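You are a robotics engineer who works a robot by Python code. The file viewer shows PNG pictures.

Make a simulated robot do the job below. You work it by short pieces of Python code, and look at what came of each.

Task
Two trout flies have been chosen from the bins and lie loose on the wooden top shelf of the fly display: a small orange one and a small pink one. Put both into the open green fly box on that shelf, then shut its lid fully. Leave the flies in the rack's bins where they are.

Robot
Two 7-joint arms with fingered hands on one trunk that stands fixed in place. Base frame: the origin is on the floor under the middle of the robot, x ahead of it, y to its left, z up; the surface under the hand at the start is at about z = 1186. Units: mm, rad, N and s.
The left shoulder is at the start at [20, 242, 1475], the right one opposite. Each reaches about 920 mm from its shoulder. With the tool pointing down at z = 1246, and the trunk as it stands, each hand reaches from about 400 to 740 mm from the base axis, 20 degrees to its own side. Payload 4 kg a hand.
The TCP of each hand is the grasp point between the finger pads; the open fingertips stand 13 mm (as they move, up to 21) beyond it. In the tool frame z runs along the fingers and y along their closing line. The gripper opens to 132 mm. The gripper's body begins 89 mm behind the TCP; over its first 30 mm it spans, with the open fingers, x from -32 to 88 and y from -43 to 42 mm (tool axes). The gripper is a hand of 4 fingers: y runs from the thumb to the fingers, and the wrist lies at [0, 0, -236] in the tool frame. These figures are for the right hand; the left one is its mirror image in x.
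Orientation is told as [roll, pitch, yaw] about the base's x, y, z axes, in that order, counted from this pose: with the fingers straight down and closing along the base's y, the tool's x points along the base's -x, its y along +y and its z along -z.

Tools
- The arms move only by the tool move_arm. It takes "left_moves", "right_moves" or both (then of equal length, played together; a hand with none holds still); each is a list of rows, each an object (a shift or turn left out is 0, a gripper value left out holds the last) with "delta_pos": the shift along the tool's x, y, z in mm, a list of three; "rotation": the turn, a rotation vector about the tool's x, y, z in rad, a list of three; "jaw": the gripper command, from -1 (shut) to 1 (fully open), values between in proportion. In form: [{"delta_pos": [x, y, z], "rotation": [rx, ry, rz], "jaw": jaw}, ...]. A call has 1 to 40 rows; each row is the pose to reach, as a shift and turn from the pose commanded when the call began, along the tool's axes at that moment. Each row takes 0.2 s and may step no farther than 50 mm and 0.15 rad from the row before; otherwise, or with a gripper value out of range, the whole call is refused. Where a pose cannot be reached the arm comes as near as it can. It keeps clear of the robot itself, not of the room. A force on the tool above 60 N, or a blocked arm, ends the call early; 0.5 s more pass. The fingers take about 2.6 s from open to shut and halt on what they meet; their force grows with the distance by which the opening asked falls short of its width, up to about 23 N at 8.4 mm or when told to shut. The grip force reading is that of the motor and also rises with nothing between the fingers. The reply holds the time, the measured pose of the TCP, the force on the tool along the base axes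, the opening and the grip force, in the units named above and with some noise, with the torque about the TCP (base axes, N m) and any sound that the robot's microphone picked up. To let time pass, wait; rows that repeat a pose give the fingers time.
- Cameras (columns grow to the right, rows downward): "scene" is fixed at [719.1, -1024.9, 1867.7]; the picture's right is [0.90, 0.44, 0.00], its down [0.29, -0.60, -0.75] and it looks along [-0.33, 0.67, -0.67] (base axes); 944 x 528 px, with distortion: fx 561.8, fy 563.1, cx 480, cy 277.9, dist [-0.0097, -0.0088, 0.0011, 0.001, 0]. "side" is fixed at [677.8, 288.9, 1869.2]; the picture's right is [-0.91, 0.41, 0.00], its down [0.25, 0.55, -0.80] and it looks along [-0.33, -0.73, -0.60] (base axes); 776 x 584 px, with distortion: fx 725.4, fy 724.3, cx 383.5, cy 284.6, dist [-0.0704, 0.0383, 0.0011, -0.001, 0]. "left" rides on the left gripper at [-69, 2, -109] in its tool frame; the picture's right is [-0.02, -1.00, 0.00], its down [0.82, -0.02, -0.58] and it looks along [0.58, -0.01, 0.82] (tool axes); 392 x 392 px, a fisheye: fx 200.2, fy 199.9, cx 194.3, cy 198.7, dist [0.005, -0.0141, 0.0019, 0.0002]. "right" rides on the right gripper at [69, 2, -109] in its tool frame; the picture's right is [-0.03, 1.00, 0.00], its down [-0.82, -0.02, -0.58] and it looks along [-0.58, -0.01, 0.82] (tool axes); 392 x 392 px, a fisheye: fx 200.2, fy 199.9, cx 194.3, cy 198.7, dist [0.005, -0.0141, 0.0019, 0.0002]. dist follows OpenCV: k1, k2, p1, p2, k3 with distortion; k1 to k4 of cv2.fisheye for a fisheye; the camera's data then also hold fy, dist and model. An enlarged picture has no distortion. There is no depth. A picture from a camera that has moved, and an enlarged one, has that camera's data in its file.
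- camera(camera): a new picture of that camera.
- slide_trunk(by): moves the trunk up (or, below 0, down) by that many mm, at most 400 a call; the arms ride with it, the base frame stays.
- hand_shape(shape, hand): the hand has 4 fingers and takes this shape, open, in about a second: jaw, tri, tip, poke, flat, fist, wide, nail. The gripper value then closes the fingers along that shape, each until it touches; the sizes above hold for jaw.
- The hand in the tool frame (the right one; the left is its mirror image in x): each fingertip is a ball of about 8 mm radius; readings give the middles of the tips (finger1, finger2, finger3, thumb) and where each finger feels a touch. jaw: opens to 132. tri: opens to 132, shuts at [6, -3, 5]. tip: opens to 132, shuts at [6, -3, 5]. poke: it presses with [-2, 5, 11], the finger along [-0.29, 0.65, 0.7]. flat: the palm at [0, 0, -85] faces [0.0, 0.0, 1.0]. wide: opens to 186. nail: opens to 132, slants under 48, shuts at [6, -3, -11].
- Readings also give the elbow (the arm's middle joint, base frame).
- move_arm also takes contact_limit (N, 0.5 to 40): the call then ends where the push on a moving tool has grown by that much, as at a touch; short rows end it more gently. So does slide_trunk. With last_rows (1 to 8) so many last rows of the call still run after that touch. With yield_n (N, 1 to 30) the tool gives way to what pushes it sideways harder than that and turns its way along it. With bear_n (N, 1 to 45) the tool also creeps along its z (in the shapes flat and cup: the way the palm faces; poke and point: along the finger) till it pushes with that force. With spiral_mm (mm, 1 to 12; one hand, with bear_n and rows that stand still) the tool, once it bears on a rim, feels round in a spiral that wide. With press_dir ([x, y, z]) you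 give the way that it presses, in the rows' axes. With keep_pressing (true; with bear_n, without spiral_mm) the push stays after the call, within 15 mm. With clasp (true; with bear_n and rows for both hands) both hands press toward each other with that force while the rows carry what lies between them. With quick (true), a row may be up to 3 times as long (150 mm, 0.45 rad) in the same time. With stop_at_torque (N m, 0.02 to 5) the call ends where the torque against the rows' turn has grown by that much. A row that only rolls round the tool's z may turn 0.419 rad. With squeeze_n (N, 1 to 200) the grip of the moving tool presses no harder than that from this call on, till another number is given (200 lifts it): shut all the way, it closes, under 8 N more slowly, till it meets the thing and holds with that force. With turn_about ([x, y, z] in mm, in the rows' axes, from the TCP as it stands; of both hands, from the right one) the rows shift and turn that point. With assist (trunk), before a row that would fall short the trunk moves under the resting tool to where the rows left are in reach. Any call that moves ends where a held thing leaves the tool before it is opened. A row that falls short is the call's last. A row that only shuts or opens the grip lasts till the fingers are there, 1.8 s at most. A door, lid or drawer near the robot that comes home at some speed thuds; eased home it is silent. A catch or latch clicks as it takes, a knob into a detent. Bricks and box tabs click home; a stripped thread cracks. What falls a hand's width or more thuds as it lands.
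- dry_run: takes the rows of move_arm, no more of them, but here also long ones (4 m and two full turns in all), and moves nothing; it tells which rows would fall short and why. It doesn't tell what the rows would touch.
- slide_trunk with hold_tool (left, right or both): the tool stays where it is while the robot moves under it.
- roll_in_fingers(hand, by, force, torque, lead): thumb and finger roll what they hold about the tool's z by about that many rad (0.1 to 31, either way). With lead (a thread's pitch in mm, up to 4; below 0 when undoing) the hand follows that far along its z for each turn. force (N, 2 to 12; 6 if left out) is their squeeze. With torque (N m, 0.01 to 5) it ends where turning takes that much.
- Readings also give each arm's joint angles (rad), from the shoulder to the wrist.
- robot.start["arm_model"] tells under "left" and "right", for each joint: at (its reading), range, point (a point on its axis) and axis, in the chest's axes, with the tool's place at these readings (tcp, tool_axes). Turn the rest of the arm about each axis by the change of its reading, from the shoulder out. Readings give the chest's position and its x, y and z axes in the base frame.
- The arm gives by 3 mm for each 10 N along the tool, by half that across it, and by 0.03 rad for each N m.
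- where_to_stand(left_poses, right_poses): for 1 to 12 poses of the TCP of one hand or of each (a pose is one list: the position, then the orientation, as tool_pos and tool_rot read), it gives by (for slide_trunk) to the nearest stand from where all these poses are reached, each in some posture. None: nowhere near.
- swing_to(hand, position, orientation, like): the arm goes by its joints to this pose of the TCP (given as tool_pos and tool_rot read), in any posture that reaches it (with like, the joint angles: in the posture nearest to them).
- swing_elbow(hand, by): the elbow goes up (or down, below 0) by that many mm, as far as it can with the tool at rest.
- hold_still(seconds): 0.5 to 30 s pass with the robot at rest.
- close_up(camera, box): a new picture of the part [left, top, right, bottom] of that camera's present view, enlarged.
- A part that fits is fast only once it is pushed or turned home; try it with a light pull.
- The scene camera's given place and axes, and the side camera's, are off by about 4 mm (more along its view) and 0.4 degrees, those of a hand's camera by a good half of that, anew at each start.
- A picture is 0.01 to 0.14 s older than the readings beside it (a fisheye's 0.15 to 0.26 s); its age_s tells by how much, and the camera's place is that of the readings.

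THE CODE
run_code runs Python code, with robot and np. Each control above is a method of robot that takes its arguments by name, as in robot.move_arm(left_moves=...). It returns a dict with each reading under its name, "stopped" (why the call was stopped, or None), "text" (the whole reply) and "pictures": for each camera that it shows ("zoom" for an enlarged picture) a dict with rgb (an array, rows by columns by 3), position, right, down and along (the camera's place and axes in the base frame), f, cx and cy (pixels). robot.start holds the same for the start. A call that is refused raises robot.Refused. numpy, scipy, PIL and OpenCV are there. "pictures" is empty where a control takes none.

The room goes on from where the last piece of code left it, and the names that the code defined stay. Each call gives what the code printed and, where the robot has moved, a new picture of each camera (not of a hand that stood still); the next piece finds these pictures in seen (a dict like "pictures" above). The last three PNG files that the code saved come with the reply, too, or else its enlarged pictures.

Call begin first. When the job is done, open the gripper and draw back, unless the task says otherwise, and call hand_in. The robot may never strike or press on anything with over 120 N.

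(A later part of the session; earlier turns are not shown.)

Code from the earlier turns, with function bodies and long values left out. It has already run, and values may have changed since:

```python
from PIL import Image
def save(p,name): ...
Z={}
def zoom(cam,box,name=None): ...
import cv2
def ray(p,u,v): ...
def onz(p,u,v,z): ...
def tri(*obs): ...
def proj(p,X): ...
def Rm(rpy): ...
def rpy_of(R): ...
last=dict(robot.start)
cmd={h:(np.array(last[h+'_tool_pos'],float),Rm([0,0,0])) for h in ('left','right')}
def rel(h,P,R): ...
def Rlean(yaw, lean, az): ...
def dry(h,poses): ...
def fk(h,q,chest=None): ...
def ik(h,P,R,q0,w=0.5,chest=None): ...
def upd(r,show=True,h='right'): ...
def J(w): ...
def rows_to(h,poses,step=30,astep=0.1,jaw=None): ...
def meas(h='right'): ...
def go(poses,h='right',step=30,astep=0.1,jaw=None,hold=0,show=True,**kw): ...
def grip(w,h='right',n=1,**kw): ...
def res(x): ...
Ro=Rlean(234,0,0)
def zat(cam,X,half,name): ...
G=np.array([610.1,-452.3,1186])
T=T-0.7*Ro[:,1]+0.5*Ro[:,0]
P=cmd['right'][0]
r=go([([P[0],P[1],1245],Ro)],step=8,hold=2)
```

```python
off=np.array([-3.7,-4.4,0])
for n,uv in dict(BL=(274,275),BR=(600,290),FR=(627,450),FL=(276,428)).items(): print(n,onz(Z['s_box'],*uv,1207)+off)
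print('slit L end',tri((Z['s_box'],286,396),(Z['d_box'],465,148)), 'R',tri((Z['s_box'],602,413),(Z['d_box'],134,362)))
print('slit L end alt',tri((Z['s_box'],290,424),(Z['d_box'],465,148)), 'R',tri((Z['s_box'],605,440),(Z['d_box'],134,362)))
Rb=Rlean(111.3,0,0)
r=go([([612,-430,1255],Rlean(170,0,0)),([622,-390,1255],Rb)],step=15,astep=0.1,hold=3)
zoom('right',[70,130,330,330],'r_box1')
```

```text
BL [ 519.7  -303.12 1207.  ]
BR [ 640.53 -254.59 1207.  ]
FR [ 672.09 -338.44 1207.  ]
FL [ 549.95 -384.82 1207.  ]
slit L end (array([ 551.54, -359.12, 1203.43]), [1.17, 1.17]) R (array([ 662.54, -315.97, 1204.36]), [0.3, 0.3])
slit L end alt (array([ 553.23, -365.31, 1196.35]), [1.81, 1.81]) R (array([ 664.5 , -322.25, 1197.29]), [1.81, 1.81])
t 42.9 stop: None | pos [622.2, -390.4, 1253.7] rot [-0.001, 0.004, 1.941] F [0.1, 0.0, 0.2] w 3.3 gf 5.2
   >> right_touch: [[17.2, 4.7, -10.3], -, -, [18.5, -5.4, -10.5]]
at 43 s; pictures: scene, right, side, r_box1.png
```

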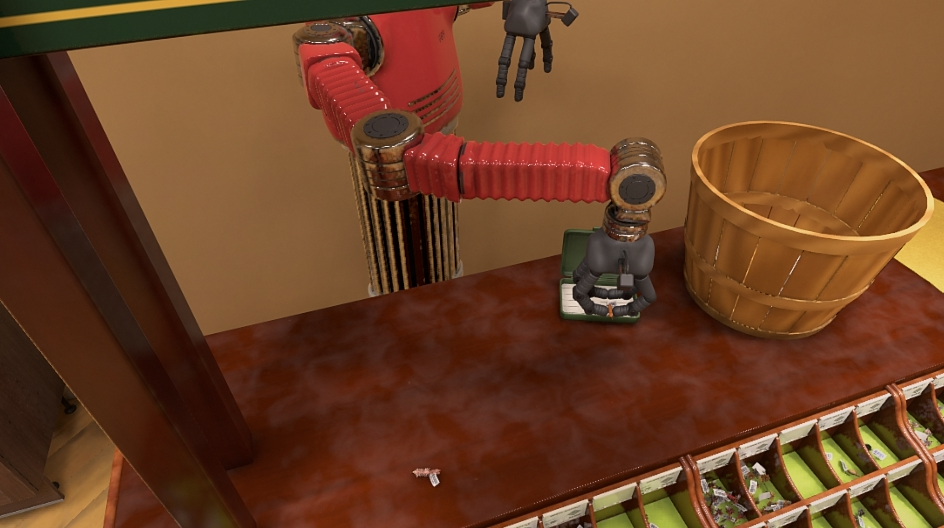

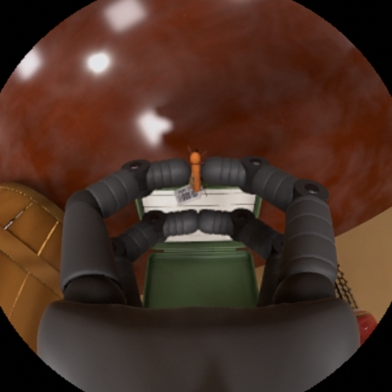

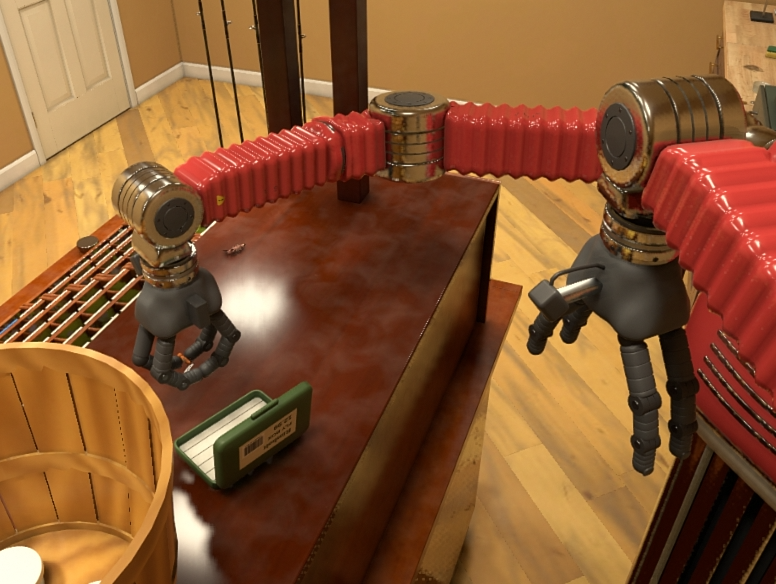

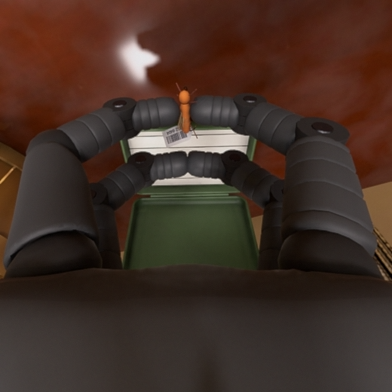

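```python
BC=np.array([595.6,-320.2,0]); ang=np.radians(21.4)
eL=np.array([np.cos(ang),np.sin(ang),0]); eB=np.array([-np.sin(ang),np.cos(ang),0]); ez=np.array([0,0,1.])
def B(l,b,z): return BC+l*eL+b*eB+z*ez
def toB(X): X=np.array(X)-BC; return np.array([X@eL,X@eB,X[2]])
r=go([(B(-28,-30,1240),Rb),(B(-28,4,1222),Rb)],step=10,hold=3)
print(toB(meas()[0]))
z=zoom('right',[50,90,290,330],'r_box2')
im=np.array(z['rgb']).copy()
pts=proj(z,[B(-65.5,-44.5,1206),B(65.5,-44.5,1206),B(65.5,44.5,1206),B(-65.5,44.5,1206)])
cv2.polylines(im,[pts.round().astype(np.int32)],True,(255,255,0),1)
Image.fromarray(im).resize((784,784),Image.LANCZOS).save('r_box2.png')
zat('scene',B(0,0,1215),70,'s_box2')
zat('side',B(0,0,1230),90,'d_box2')
```

```text
t 45.6 stop: None | pos [567.6, -327.2, 1222.5] rot [-0.001, 0.004, 1.941] F [0.0, -0.9, -0.5] w 3.2 gf 5.0
   >> right_touch: [[17.9, 3.7, -10.4], -, -, [18.5, -4.8, -11.2]]
[ -28.62    3.7  1222.5 ]
at 46 s; pictures: scene, right, side, r_box2.png, s_box2.png, d_box2.png
```

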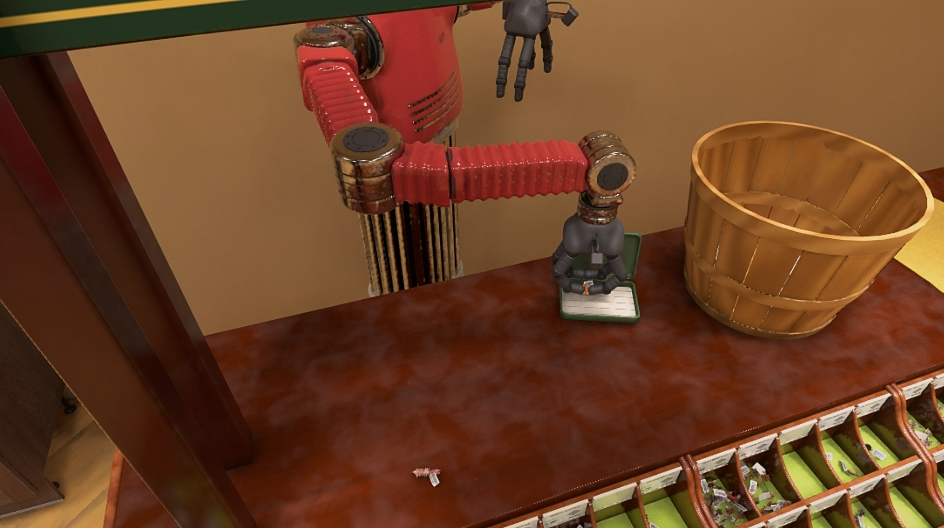

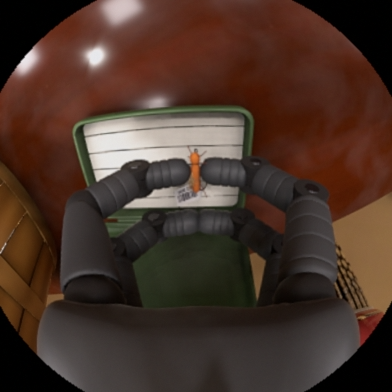

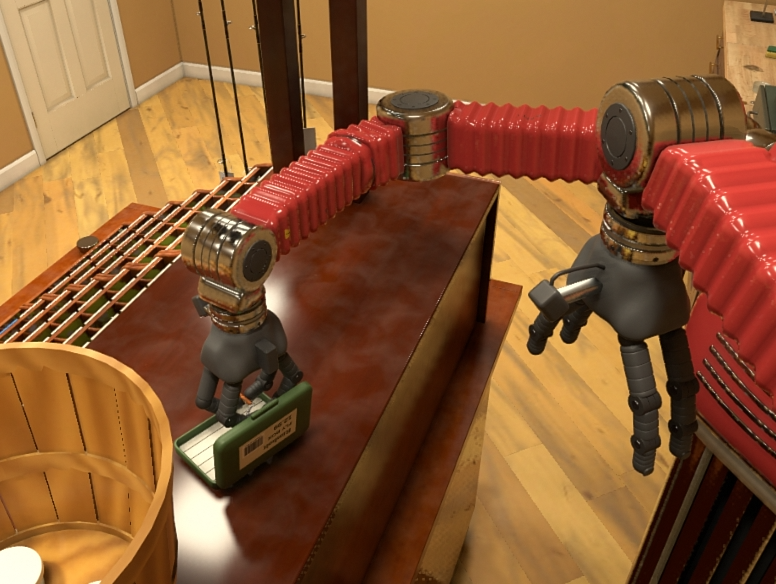

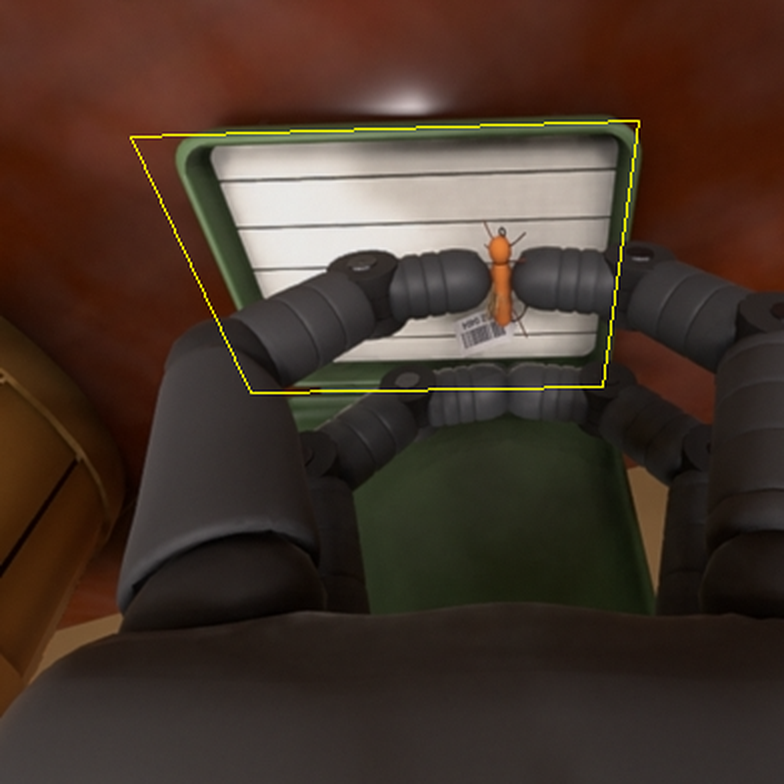

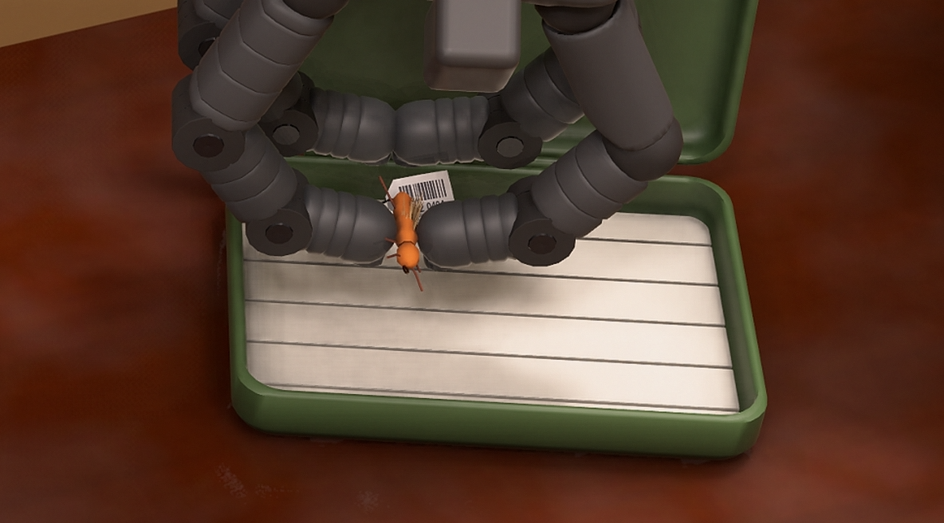

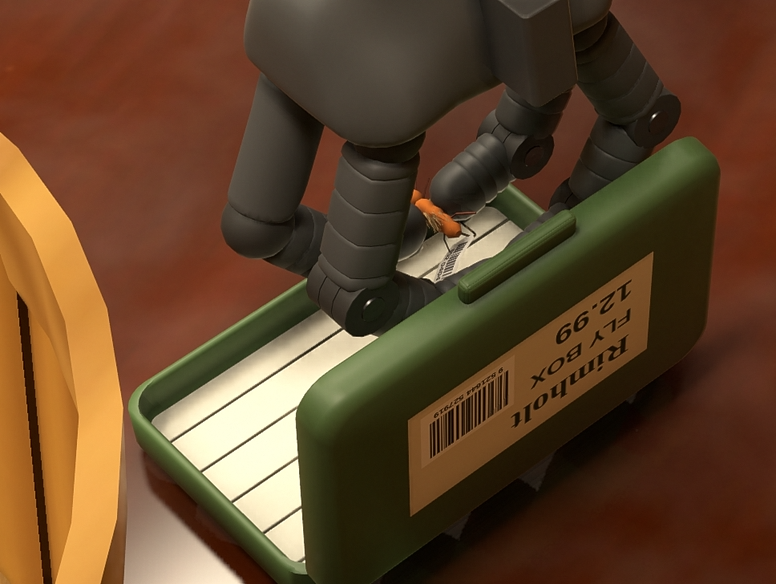

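```python
r=go([(B(-27,3,1210),Rb)],step=6,contact_limit=2)
r=go([(B(-27,3,1196),Rb)],step=1.5,contact_limit=1.5)
print(toB(meas()[0]))
zoom('right',[100,100,290,290],'r_box3')
zat('scene',B(0,0,1215),70,'s_box3')
```

```text
t 46.6 stop: None | pos [568.9, -327.5, 1207.7] rot [-0.001, 0.004, 1.941] F [0.0, 0.9, 0.0] w 3.2 gf 4.6
   >> right_touch: [[18.1, 4.4, -11.2], -, -, [18.2, -5.1, -10.2]]
t 48.9 stop: None | pos [569.1, -328.3, 1195.6] rot [-0.001, 0.004, 1.941] F [-0.2, -0.4, 0.7] w 3.2 gf 5.3
   >> right_touch: [[17.7, 4.3, -10.5], -, -, [18.0, -5.1, -10.2]]
[ -27.63    2.13 1195.6 ]
at 49 s; pictures: scene, right, side, r_box3.png, s_box3.png
```

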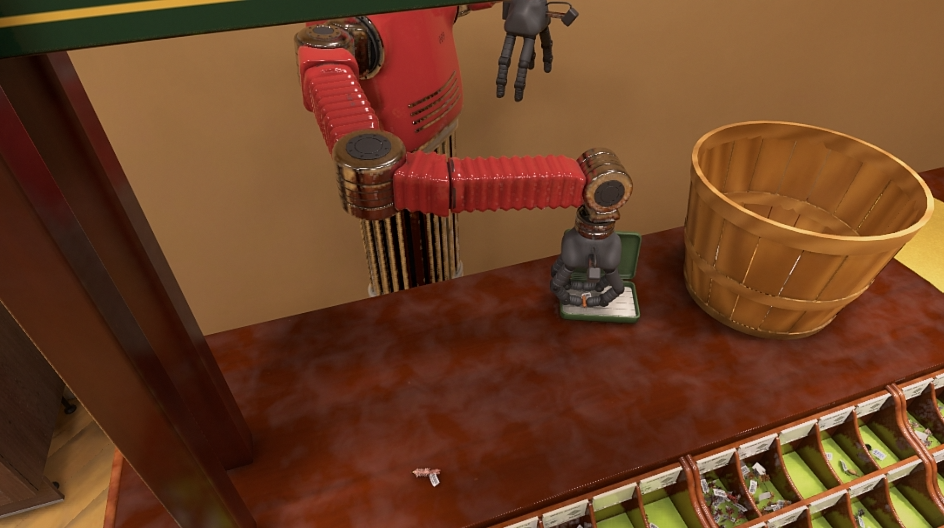

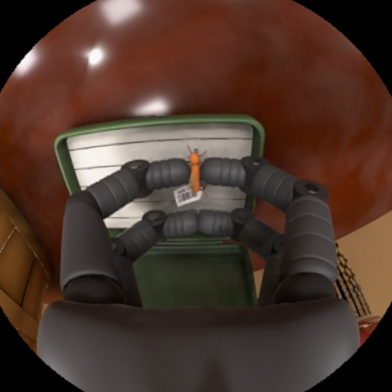

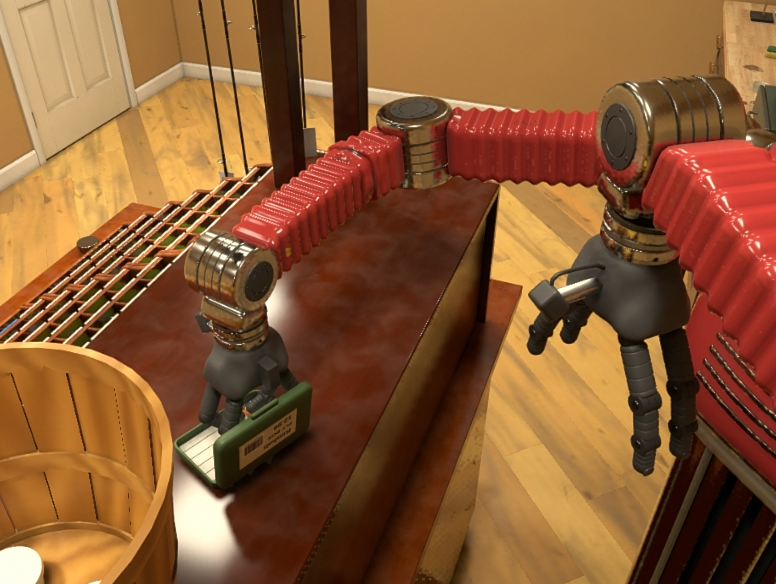

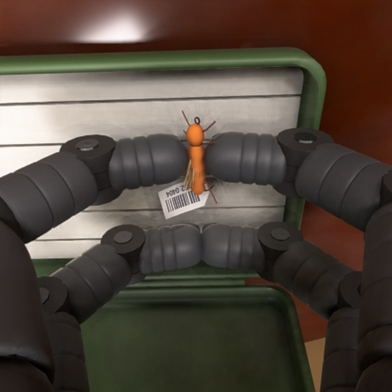

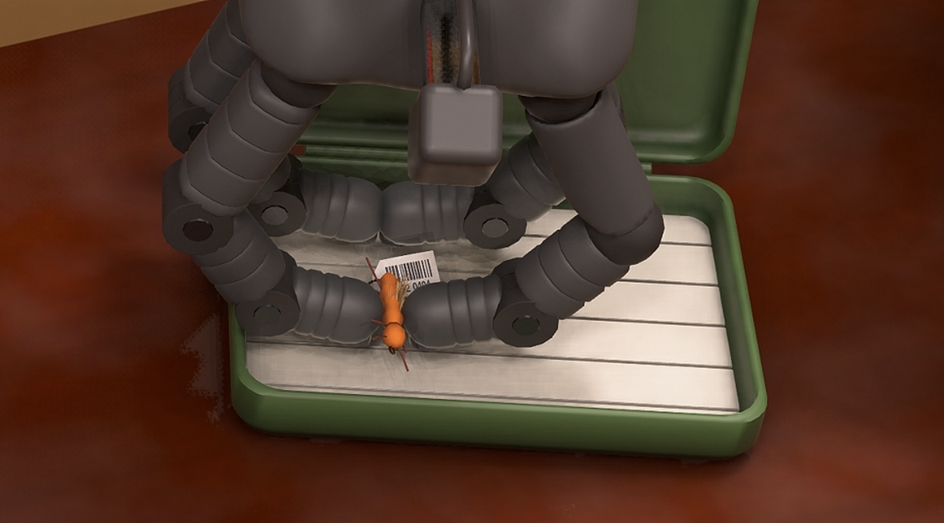

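```python
r=go([(B(-25,3,1197),Rb)],step=3,hold=1)
r=grip(14,n=4)
print(r['right_fingertips'])
zoom('right',[100,100,290,290],'r_box4')
zat('scene',B(0,0,1215),70,'s_box4')
```

```text
t 49.4 stop: None | pos [571.0, -326.8, 1195.8] rot [-0.001, 0.004, 1.941] F [0.4, 0.0, -1.4] w 3.3 gf 4.7
   >> right_touch: [[17.3, 3.9, -11.4], -, -, [18.0, -5.2, -9.4]]
t 51.2 stop: None | pos [571.0, -326.8, 1195.8] rot [-0.001, 0.004, 1.941] F [-0.3, -0.4, 0.1] w 14.0 gf 0.0
[[18.7, 14.9, -11.1], [-18.3, 15.2, -10.7], [-18.5, -14.7, -11.4], [18.4, -15.1, -10.3]]
at 51 s; pictures: scene, right, side, r_box4.png, s_box4.png
```

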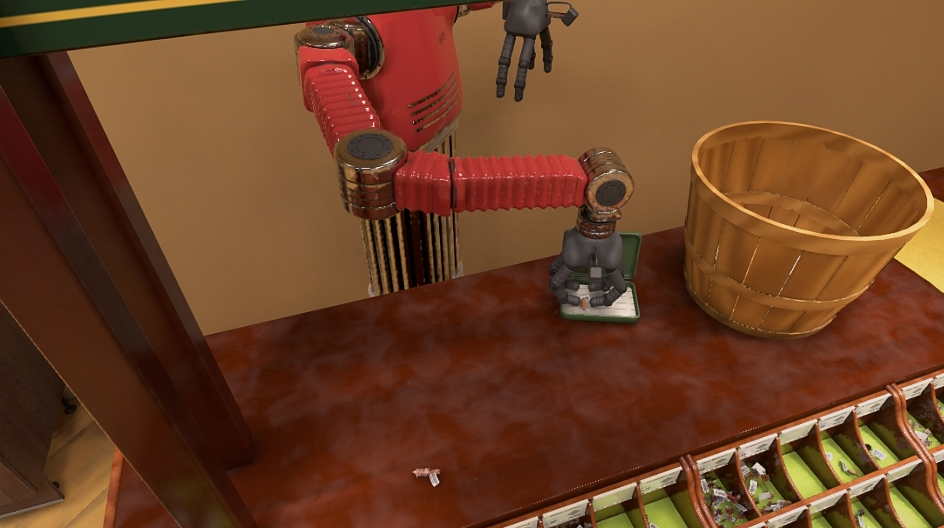

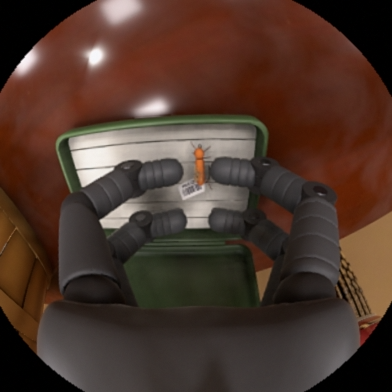

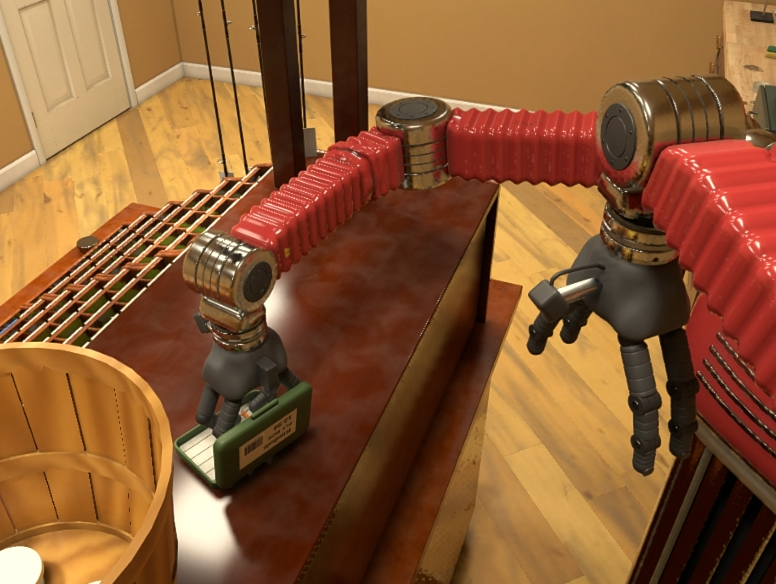

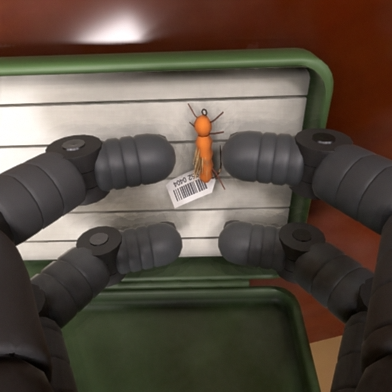

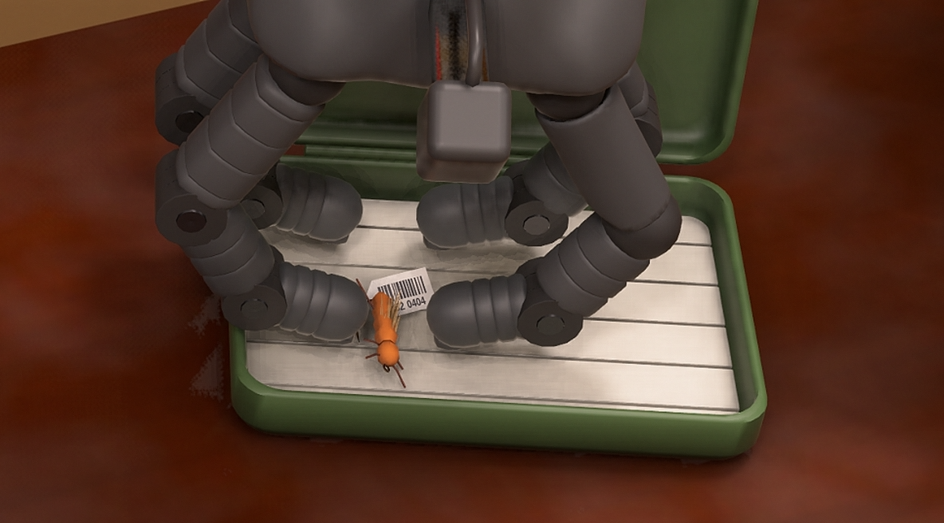

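```python
r=go([(B(-25,3,1215),Rb)],step=5)
r=go([(B(-25,0,1245),Rb)],step=10,hold=2)
zoom('right',[100,70,290,260],'r_box5')
r=go([([580,-440,1255],Rb)],step=25,jaw=J(24))
zat('scene',B(0,0,1215),70,'s_box5')
PK=np.array([486.2,-721.3,1186])+off
for lean in (0,2,3,4,6):
    Rp=Rlean(25.7,lean,-64.3); Tp=PK-18*Rp[:,0]
    print(lean,dry('right',[([520,-600,1250],Rlean(60,0,0)),([Tp[0],Tp[1],1240],Rp),([Tp[0],Tp[1],1181],Rp)]))
```

```text
t 52.3 stop: None | pos [570.8, -325.8, 1213.5] rot [-0.002, 0.004, 1.941] F [-0.3, 0.3, 0.1] w 14.1 gf 0.0
t 53.6 stop: None | pos [571.8, -330.2, 1243.7] rot [-0.001, 0.004, 1.941] F [-0.4, -0.5, -0.6] w 14.1 gf 0.2
t 55.0 stop: None | pos [579.3, -441.3, 1253.9] rot [-0.001, 0.002, 1.941] F [0.0, -0.6, 0.5] w 22.4 gf 0.1
0 every row is in reach
right fingertips at the last pose, as now bent (base frame): [[473.0, -709.0, 1191.0], [506.0, -693.0, 1191.0], [523.0, -729.0, 1191.0], [490.0, -745.0, 1191.0]]
2 every row is in reach
right fingertips at the last pose, as now bent (base frame): [[473.0, -708.0, 1190.0], [505.0, -693.0, 1190.0], [523.0, -729.0, 1192.0], [490.0, -744.0, 1192.0]]
3 every row is in reach
right fingertips at the last pose, as now bent (base frame): [[473.0, -708.0, 1190.0], [505.0, -693.0, 1190.0], [523.0, -729.0, 1192.0], [490.0, -744.0, 1192.0]]
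4 every row is in reach
right fingertips at the last pose, as now bent (base frame): [[473.0, -708.0, 1190.0], [505.0, -692.0, 1190.0], [523.0, -728.0, 1193.0], [490.0, -744.0, 1192.0]]
6 every row is in reach
right fingertips at the last pose, as now bent (base frame): [[473.0, -708.0, 1189.0], [505.0, -692.0, 1189.0], [522.0, -728.0, 1193.0], [490.0, -744.0, 1193.0]]
at 55 s; pictures: scene, right, side, r_box5.png, s_box5.png
```

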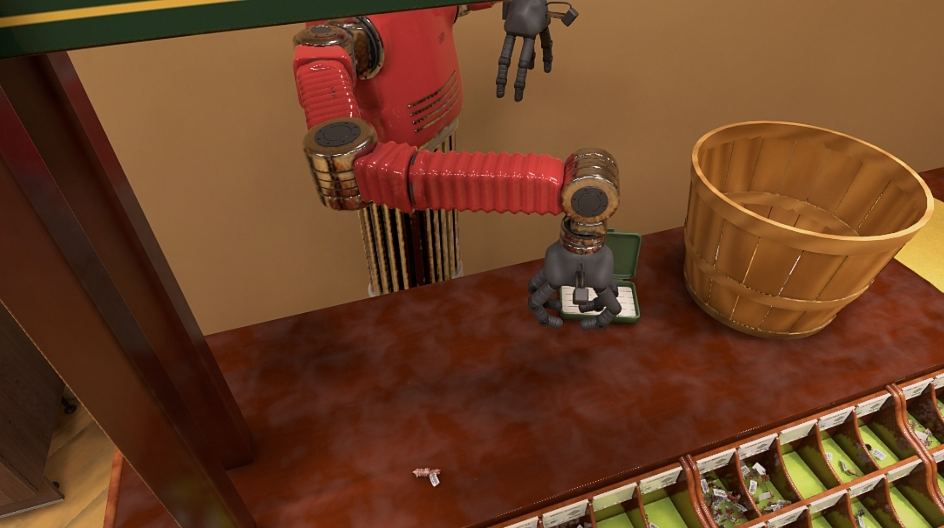

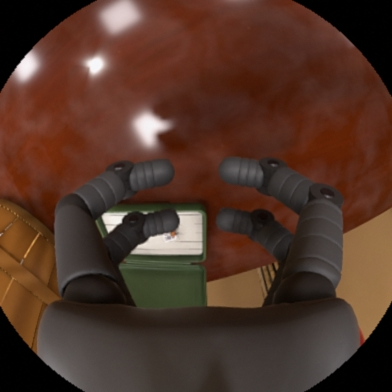

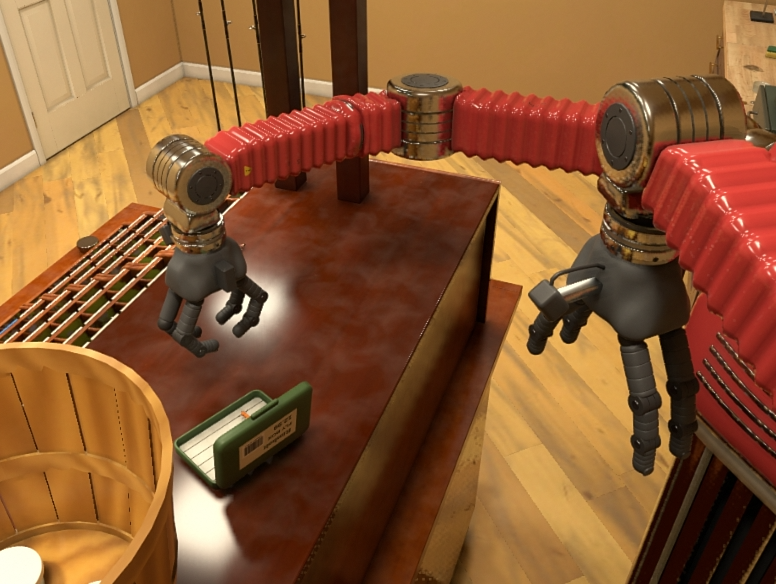

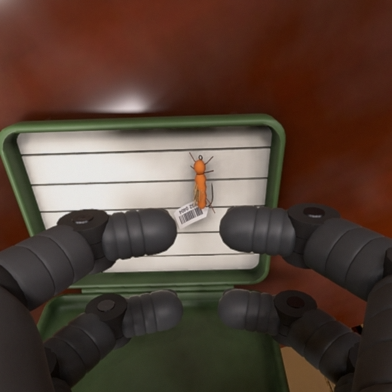

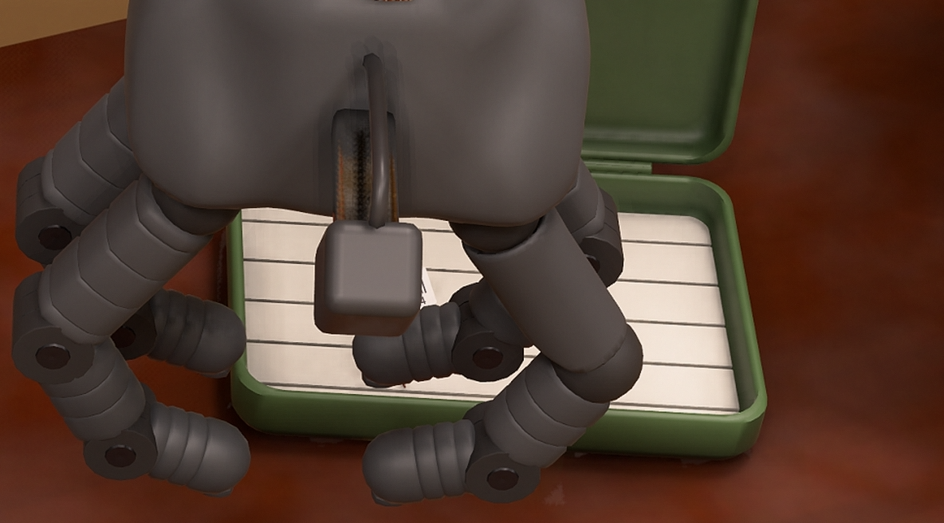

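```python
Rp=Rlean(25.7,0,0); Tp=PK-18*Rp[:,0]
r=go([([520,-600,1250],Rlean(60,0,0)),(np.r_[(PK+40*Rp[:,0])[:2],1235],Rp)],step=25,hold=3)
print(r['right_joint angles'],r['right_elbow'],r['chest position'])
zat('right',PK+[0,0,10],35,'r_pk1')
r=go([(np.r_[Tp[:2],1235],Rp)],step=15,hold=3)
print(r['right_joint angles'],r['right_elbow'],r['chest position'])
zat('right',PK+[0,0,10],38,'r_pk2')
```

```text
t 59.1 stop: None | pos [445.4, -743.0, 1233.5] rot [0.002, -0.001, 0.445] F [-1.0, -0.4, 0.6] w 22.4 gf 0.1
[1.433, 1.215, -1.391, 0.73, -1.637, 1.567, 0.637] [170.7, -563.2, 1474.0] [0.9, 0.3, 1488.3]
t 60.8 stop: None | pos [498.3, -719.9, 1233.2] rot [0.002, -0.001, 0.445] F [0.0, 0.3, 0.0] w 22.4 gf 0.1
[1.475, 1.019, -1.395, 0.49, -1.674, 1.569, 0.592] [232.0, -528.1, 1474.9] [1.6, -0.5, 1489.3]
at 61 s; pictures: scene, right, side, r_pk1.png, r_pk2.png
```

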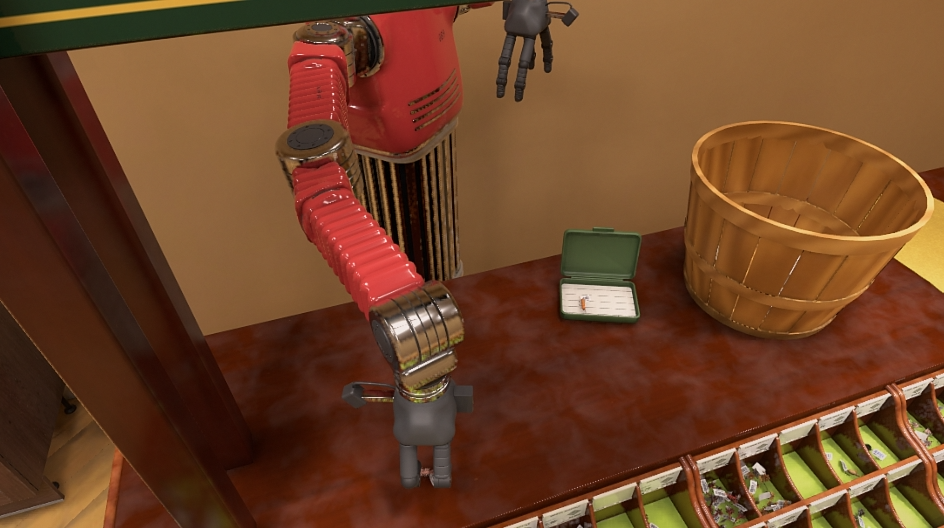

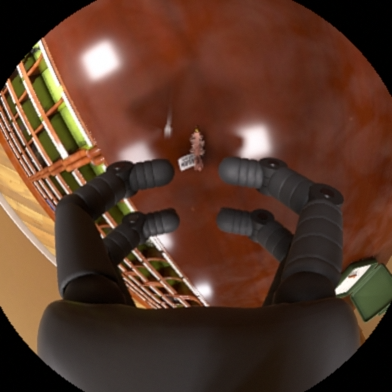

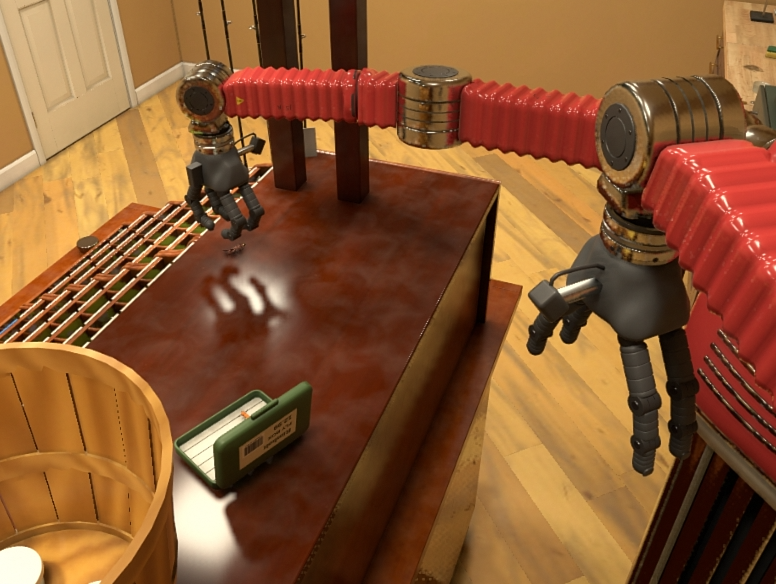

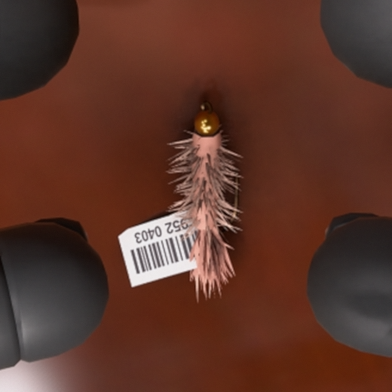

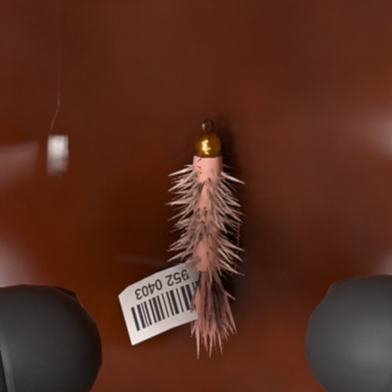

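```python
a,b=Z['r_pk1'],Z['r_pk2']
bead=tri((a,207,124),(b,208,145));print('bead',bead)
be=tri((a,205,228),(b,207,268));print('bodyend',be)
print('tail',tri((a,208,295),(b,210,352)))
t1=tri((a,119,236),(b,119,295));t2=tri((a,132,286),(b,132,345));print('tag',t1,t2)
print('with fixed', bead[0]-np.array([477.16,-725.16,1196.05]))
mid=(bead[0]+be[0])/2; d=be[0]-bead[0]; print(mid,np.degrees(np.arctan2(d[1],d[0])))
for X in (bead[0],be[0],t1[0],t2[0]): print(Rp.T@(X-mid))
```

```text
bead (array([ 474.61, -727.54, 1186.05]), [0.38, 0.38])
bodyend (array([ 493.44, -719.25, 1188.85]), [0.47, 0.47])
tail (array([ 509.07, -711.45, 1187.44]), [0.47, 0.47])
tag (array([ 508.79, -730.45, 1179.41]), [0.3, 0.3]) (array([ 514.84, -725.01, 1185.1 ]), [0.3, 0.3])
with fixed [ -2.55  -2.38 -10.  ]
[ 484.02 -723.39 1187.45] 23.749169861617737
[10.28  0.35  1.4 ]
[-10.28  -0.35  -1.4 ]
[-19.25 -17.1    8.04]
[-27.06 -14.83   2.35]
at 61 s; pictures: none, as the robot has not moved
```

```python
for p,uv1,uv2 in ((a,(207,124),(205,228)),(b,(208,145),(207,268))):
    print(p['position'],onz(p,*uv1,1195),onz(p,*uv2,1197))
r=go([(np.r_[Tp[:2],1208],Rp)],step=10,hold=4)
print(r['right_joint angles'],r['right_elbow'],r['chest position'])
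zat('right',PK+[0,0,10],45,'r_pk3')
print(Z['r_pk3']['position'])
zat('side',PK+[0,0,11],45,'d_pk3')
zat('scene',PK+[0,0,11],55,'s_pk3')
```

```text
[ 382.2 -773.3 1343.6] [ 469.51 -730.46 1195.  ] [ 487.77 -722.5  1197.  ]
[ 435.  -747.9 1343.7] [ 472.21 -728.37 1195.  ] [ 490.18 -720.35 1197.  ]
t 62.3 stop: None | pos [497.5, -717.4, 1207.1] rot [0.002, -0.001, 0.445] F [-0.2, 0.2, -0.4] w 22.4 gf 0.1
[1.417, 1.016, -1.388, 0.489, -1.653, 1.524, 0.593] [231.3, -528.4, 1463.4] [1.4, -0.5, 1489.3]
[ 434.3 -746.4 1317.7]
at 62 s; pictures: scene, right, side, r_pk3.png, d_pk3.png, s_pk3.png
```

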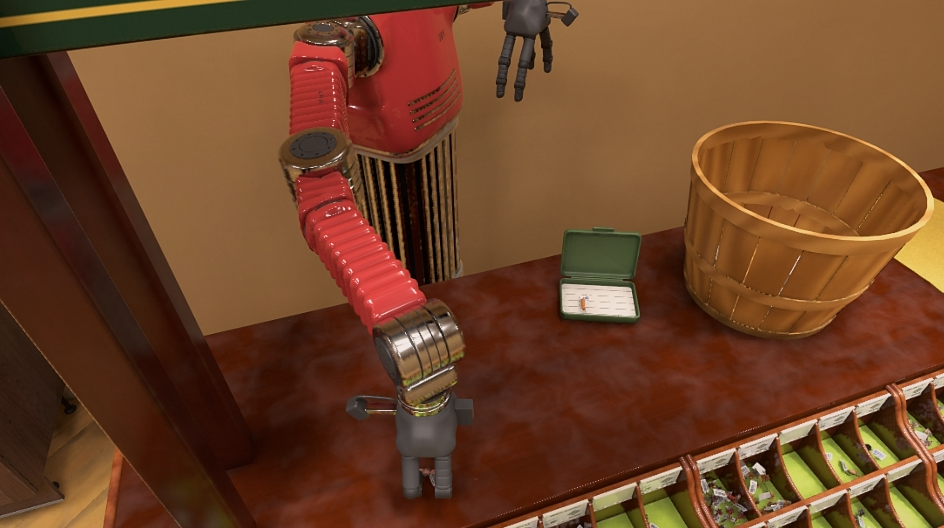

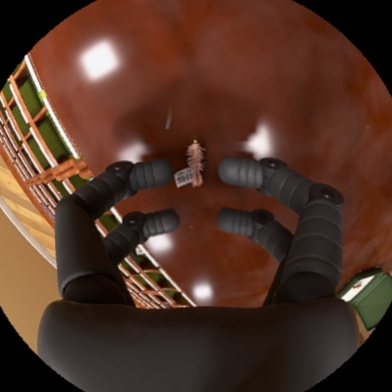

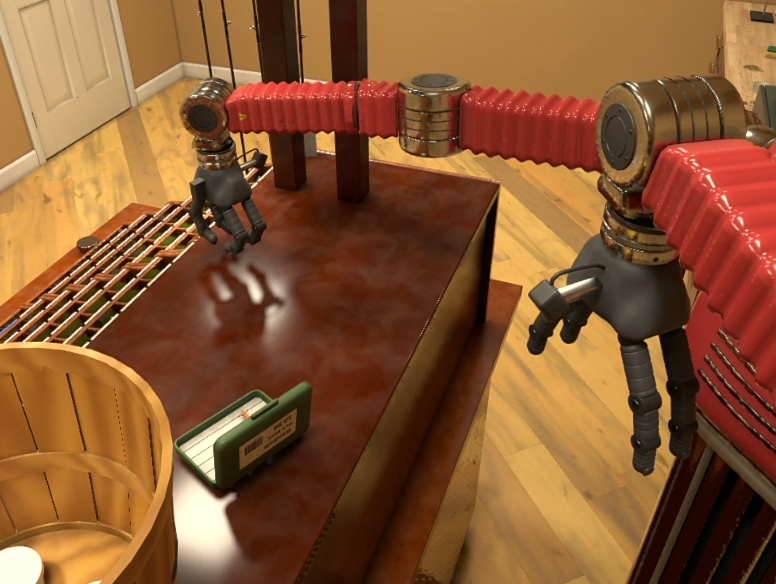

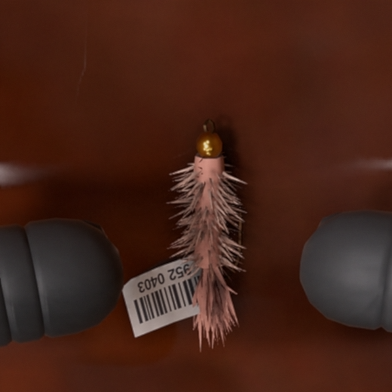

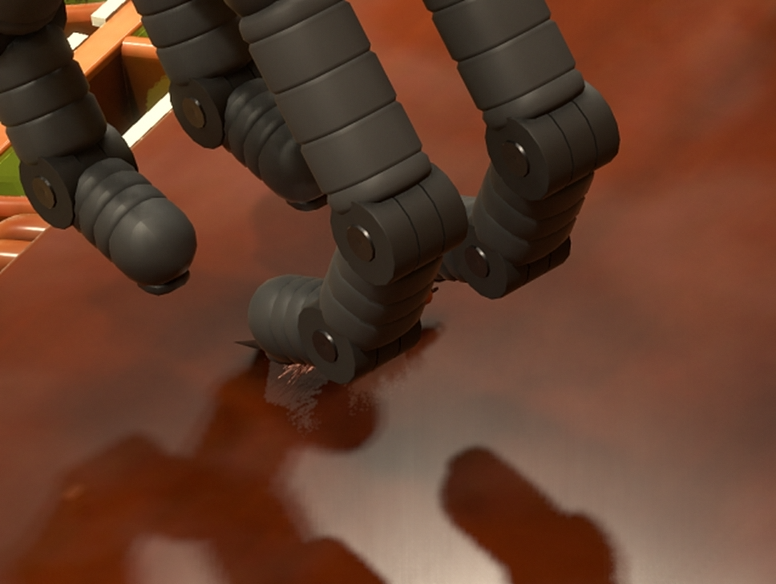

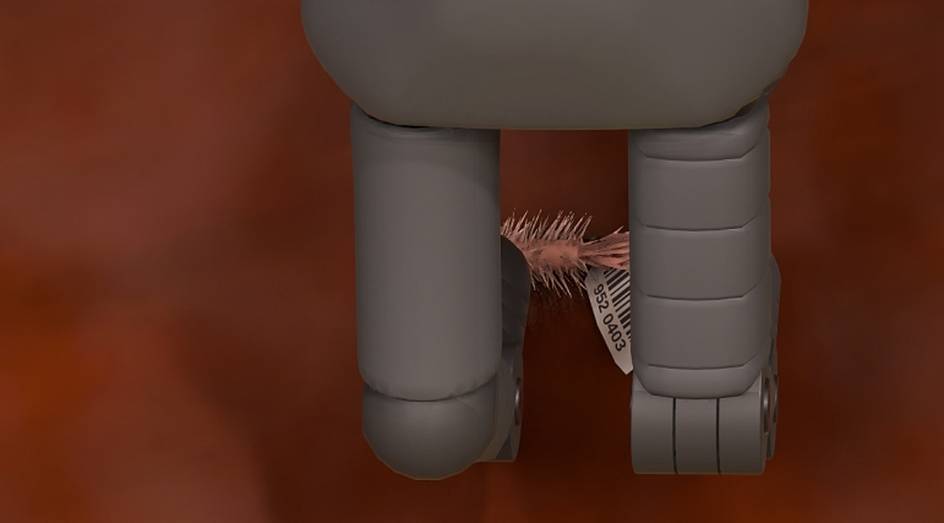

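```python
c=Z['r_pk3']
Pm,Rr=meas()
for z in (1190,1195):
    print(z,[Rr.T@(onz(c,*uv,z)-Pm) for uv in ((209,145),(207,265),(212,345),(122,286),(135,337))])
print(tri((b,208,145),(c,209,145),(Z['s_pk'],370,236)),tri((a,207,124),(c,209,145)))
# scene camera bias from the fingers
for t in last['right_fingertips']: print(t,proj(Z['s_pk3'],Pm+Rr@np.array(t)),proj(Z['d_pk3'],Pm+Rr@np.array(t)))
```

```text
1190 [array([25.97,  1.13, 17.08]), array([ 4.45,  0.34, 17.1 ]), array([-12.39,   0.93,  17.11]), array([  0.64, -15.06,  17.07]), array([-10.24, -13.51,  17.08])]
1195 [array([27.67,  1.13, 12.07]), array([ 6.99,  0.38, 12.09]), array([-9.19,  0.94, 12.11]), array([  3.33, -14.42,  12.07]), array([ -7.12, -12.94,  12.08])]
(array([ 474.35, -726.03, 1190.11]), [1.88, 1.65, 3.53]) (array([ 475.41, -727.1 , 1184.65]), [0.41, 0.41])
[18.3, 20.7, -10.9] [[469.47  64.26]] [[459.58 243.75]]
[-18.7, 19.4, -11.2] [[709.44  72.03]] [[304.68 322.64]]
[-17.6, -19.1, -11.0] [[687.94 306.68]] [[177.38 248.37]]
[17.9, -20.3, -11.5] [[446.31 311.26]] [[317.04 167.42]]
at 62 s; pictures: none, as the robot has not moved
```

```python
Pc=cmd['right'][0].copy()
Tp=Pc-2.5*Rp[:,0]-0.8*Rp[:,1]
r=go([(np.r_[Tp[:2],1204],Rp),(np.r_[Tp[:2],1186],Rp)],step=4,contact_limit=3)
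print(Tp,r['right_joint angles'])
r=upd(robot.hold_still(seconds=0.5))
zat('right',PK+[0,0,10],45,'r_pk4')
zat('side',PK+[0,0,11],45,'d_pk4')
zat('scene',PK+[0,0,11],55,'s_pk4')
```

```text
t 64.2 stop: None | pos [501.0, -717.6, 1185.4] rot [0.002, -0.001, 0.445] F [0.2, -0.4, -0.4] w 22.4 gf 0.1
[ 501.32 -717.53 1208.  ] [1.381, 0.97, -1.381, 0.408, -1.641, 1.485, 0.555]
t 64.7 stop: None | pos [500.9, -717.5, 1185.2] rot [0.002, -0.001, 0.445] F [-0.7, 1.1, 0.6] w 22.4 gf 0.0
at 65 s; pictures: scene, right, side, r_pk4.png, d_pk4.png, s_pk4.png
```

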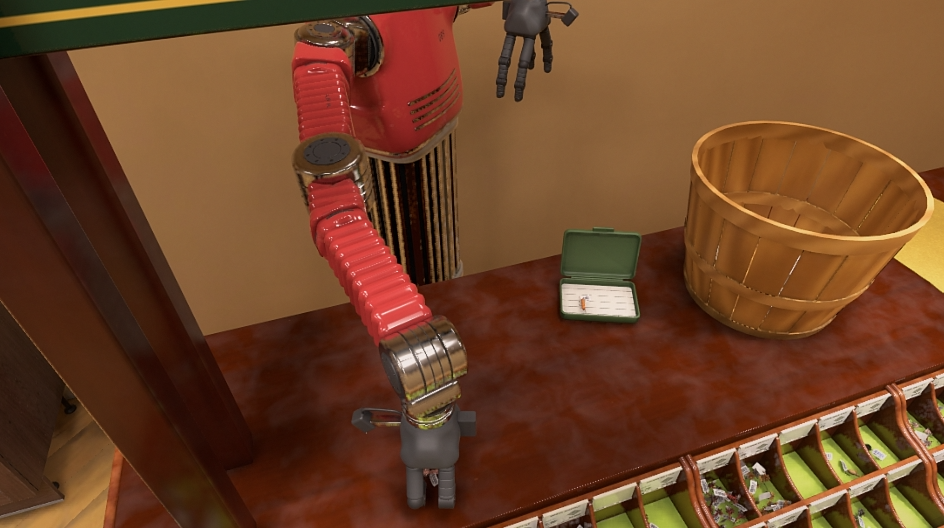

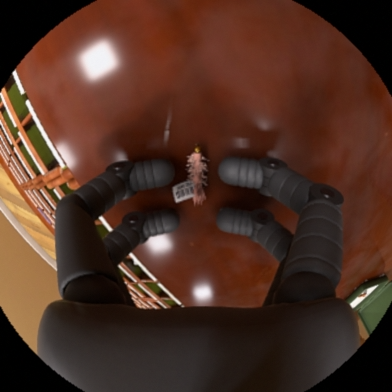

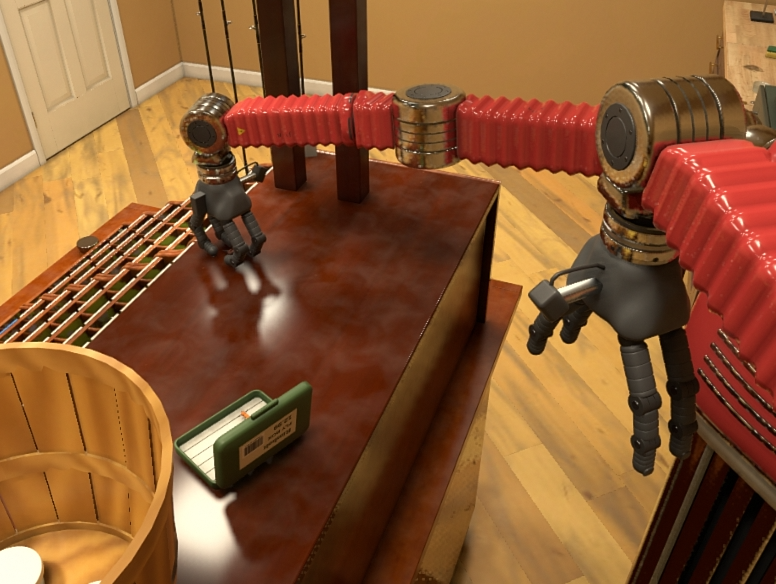

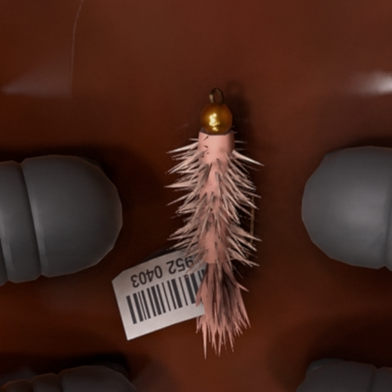

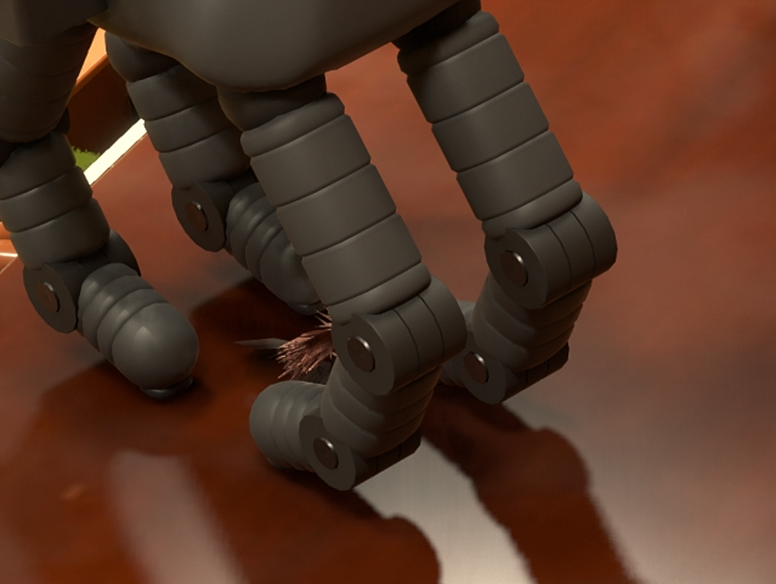

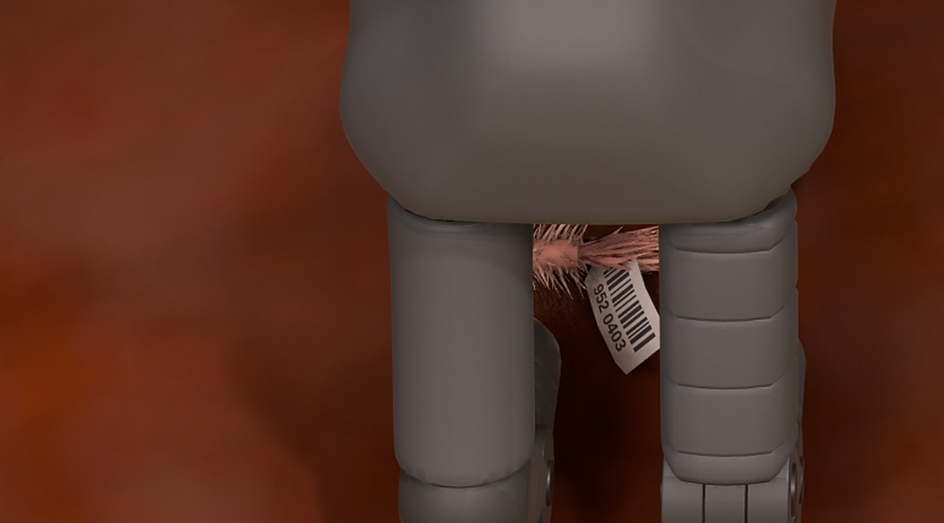

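```python
r=upd(robot.move_arm(right_moves=[{}]*6+[{'jaw':-1}]*10,bear_n=3,squeeze_n=5)); cmd['right']=meas()
print('\n'.join(l for l in r['text'].split('\n') if not l.startswith('left')))
zat('right',PK+[0,0,10],45,'r_pk5')
```

```text
t 68.1 stop: None | pos [499.8, -718.7, 1183.5] rot [0.002, 0.0, 0.445] F [0.8, 0.5, 2.8] w 5.5 gf 4.5
   >> right_touch: [[19.3, 6.3, -9.5], -, -, [17.7, -8.8, -9.0]]
t: 68.1
right_tool_pos: [499.8, -718.7, 1183.5]
right_tool_rot: [0.002, 0.0, 0.445]
right_contact_force: [0.8, 0.5, 2.8]
right_mean force: [0.25, -0.12, 2.56]
right_ft_torque: [-0.04, 0.01, -0.03]
right_grip_width: 5.5
right_grip_force: 4.5
right_shape: nail
right_fingertips: [[17.5, 11.5, -11.8], [-17.4, 5.9, -12.1], [-18.1, -6.2, -12.6], [17.9, -13.6, -10.7]]
right_touch: [[19.3, 6.3, -9.5], -, -, [17.7, -8.8, -9.0]]
right_joint angles: [1.377, 0.962, -1.381, 0.393, -1.639, 1.48, 0.548]
right_elbow: [242.2, -514.5, 1451.3]
right joints allow a turn about the tool's z of: [2.443, -3.491]
trunk travel left (down, up): [-715.0, 41.0]
chest position: [1.3, -0.1, 1489.3]
chest axes: [[1.0, 0.0, -0.0012], [0.0, 1.0, -0.0001], [0.0012, 0.0001, 1.0]]
at 68 s; pictures: scene, right, side, r_pk5.png
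```

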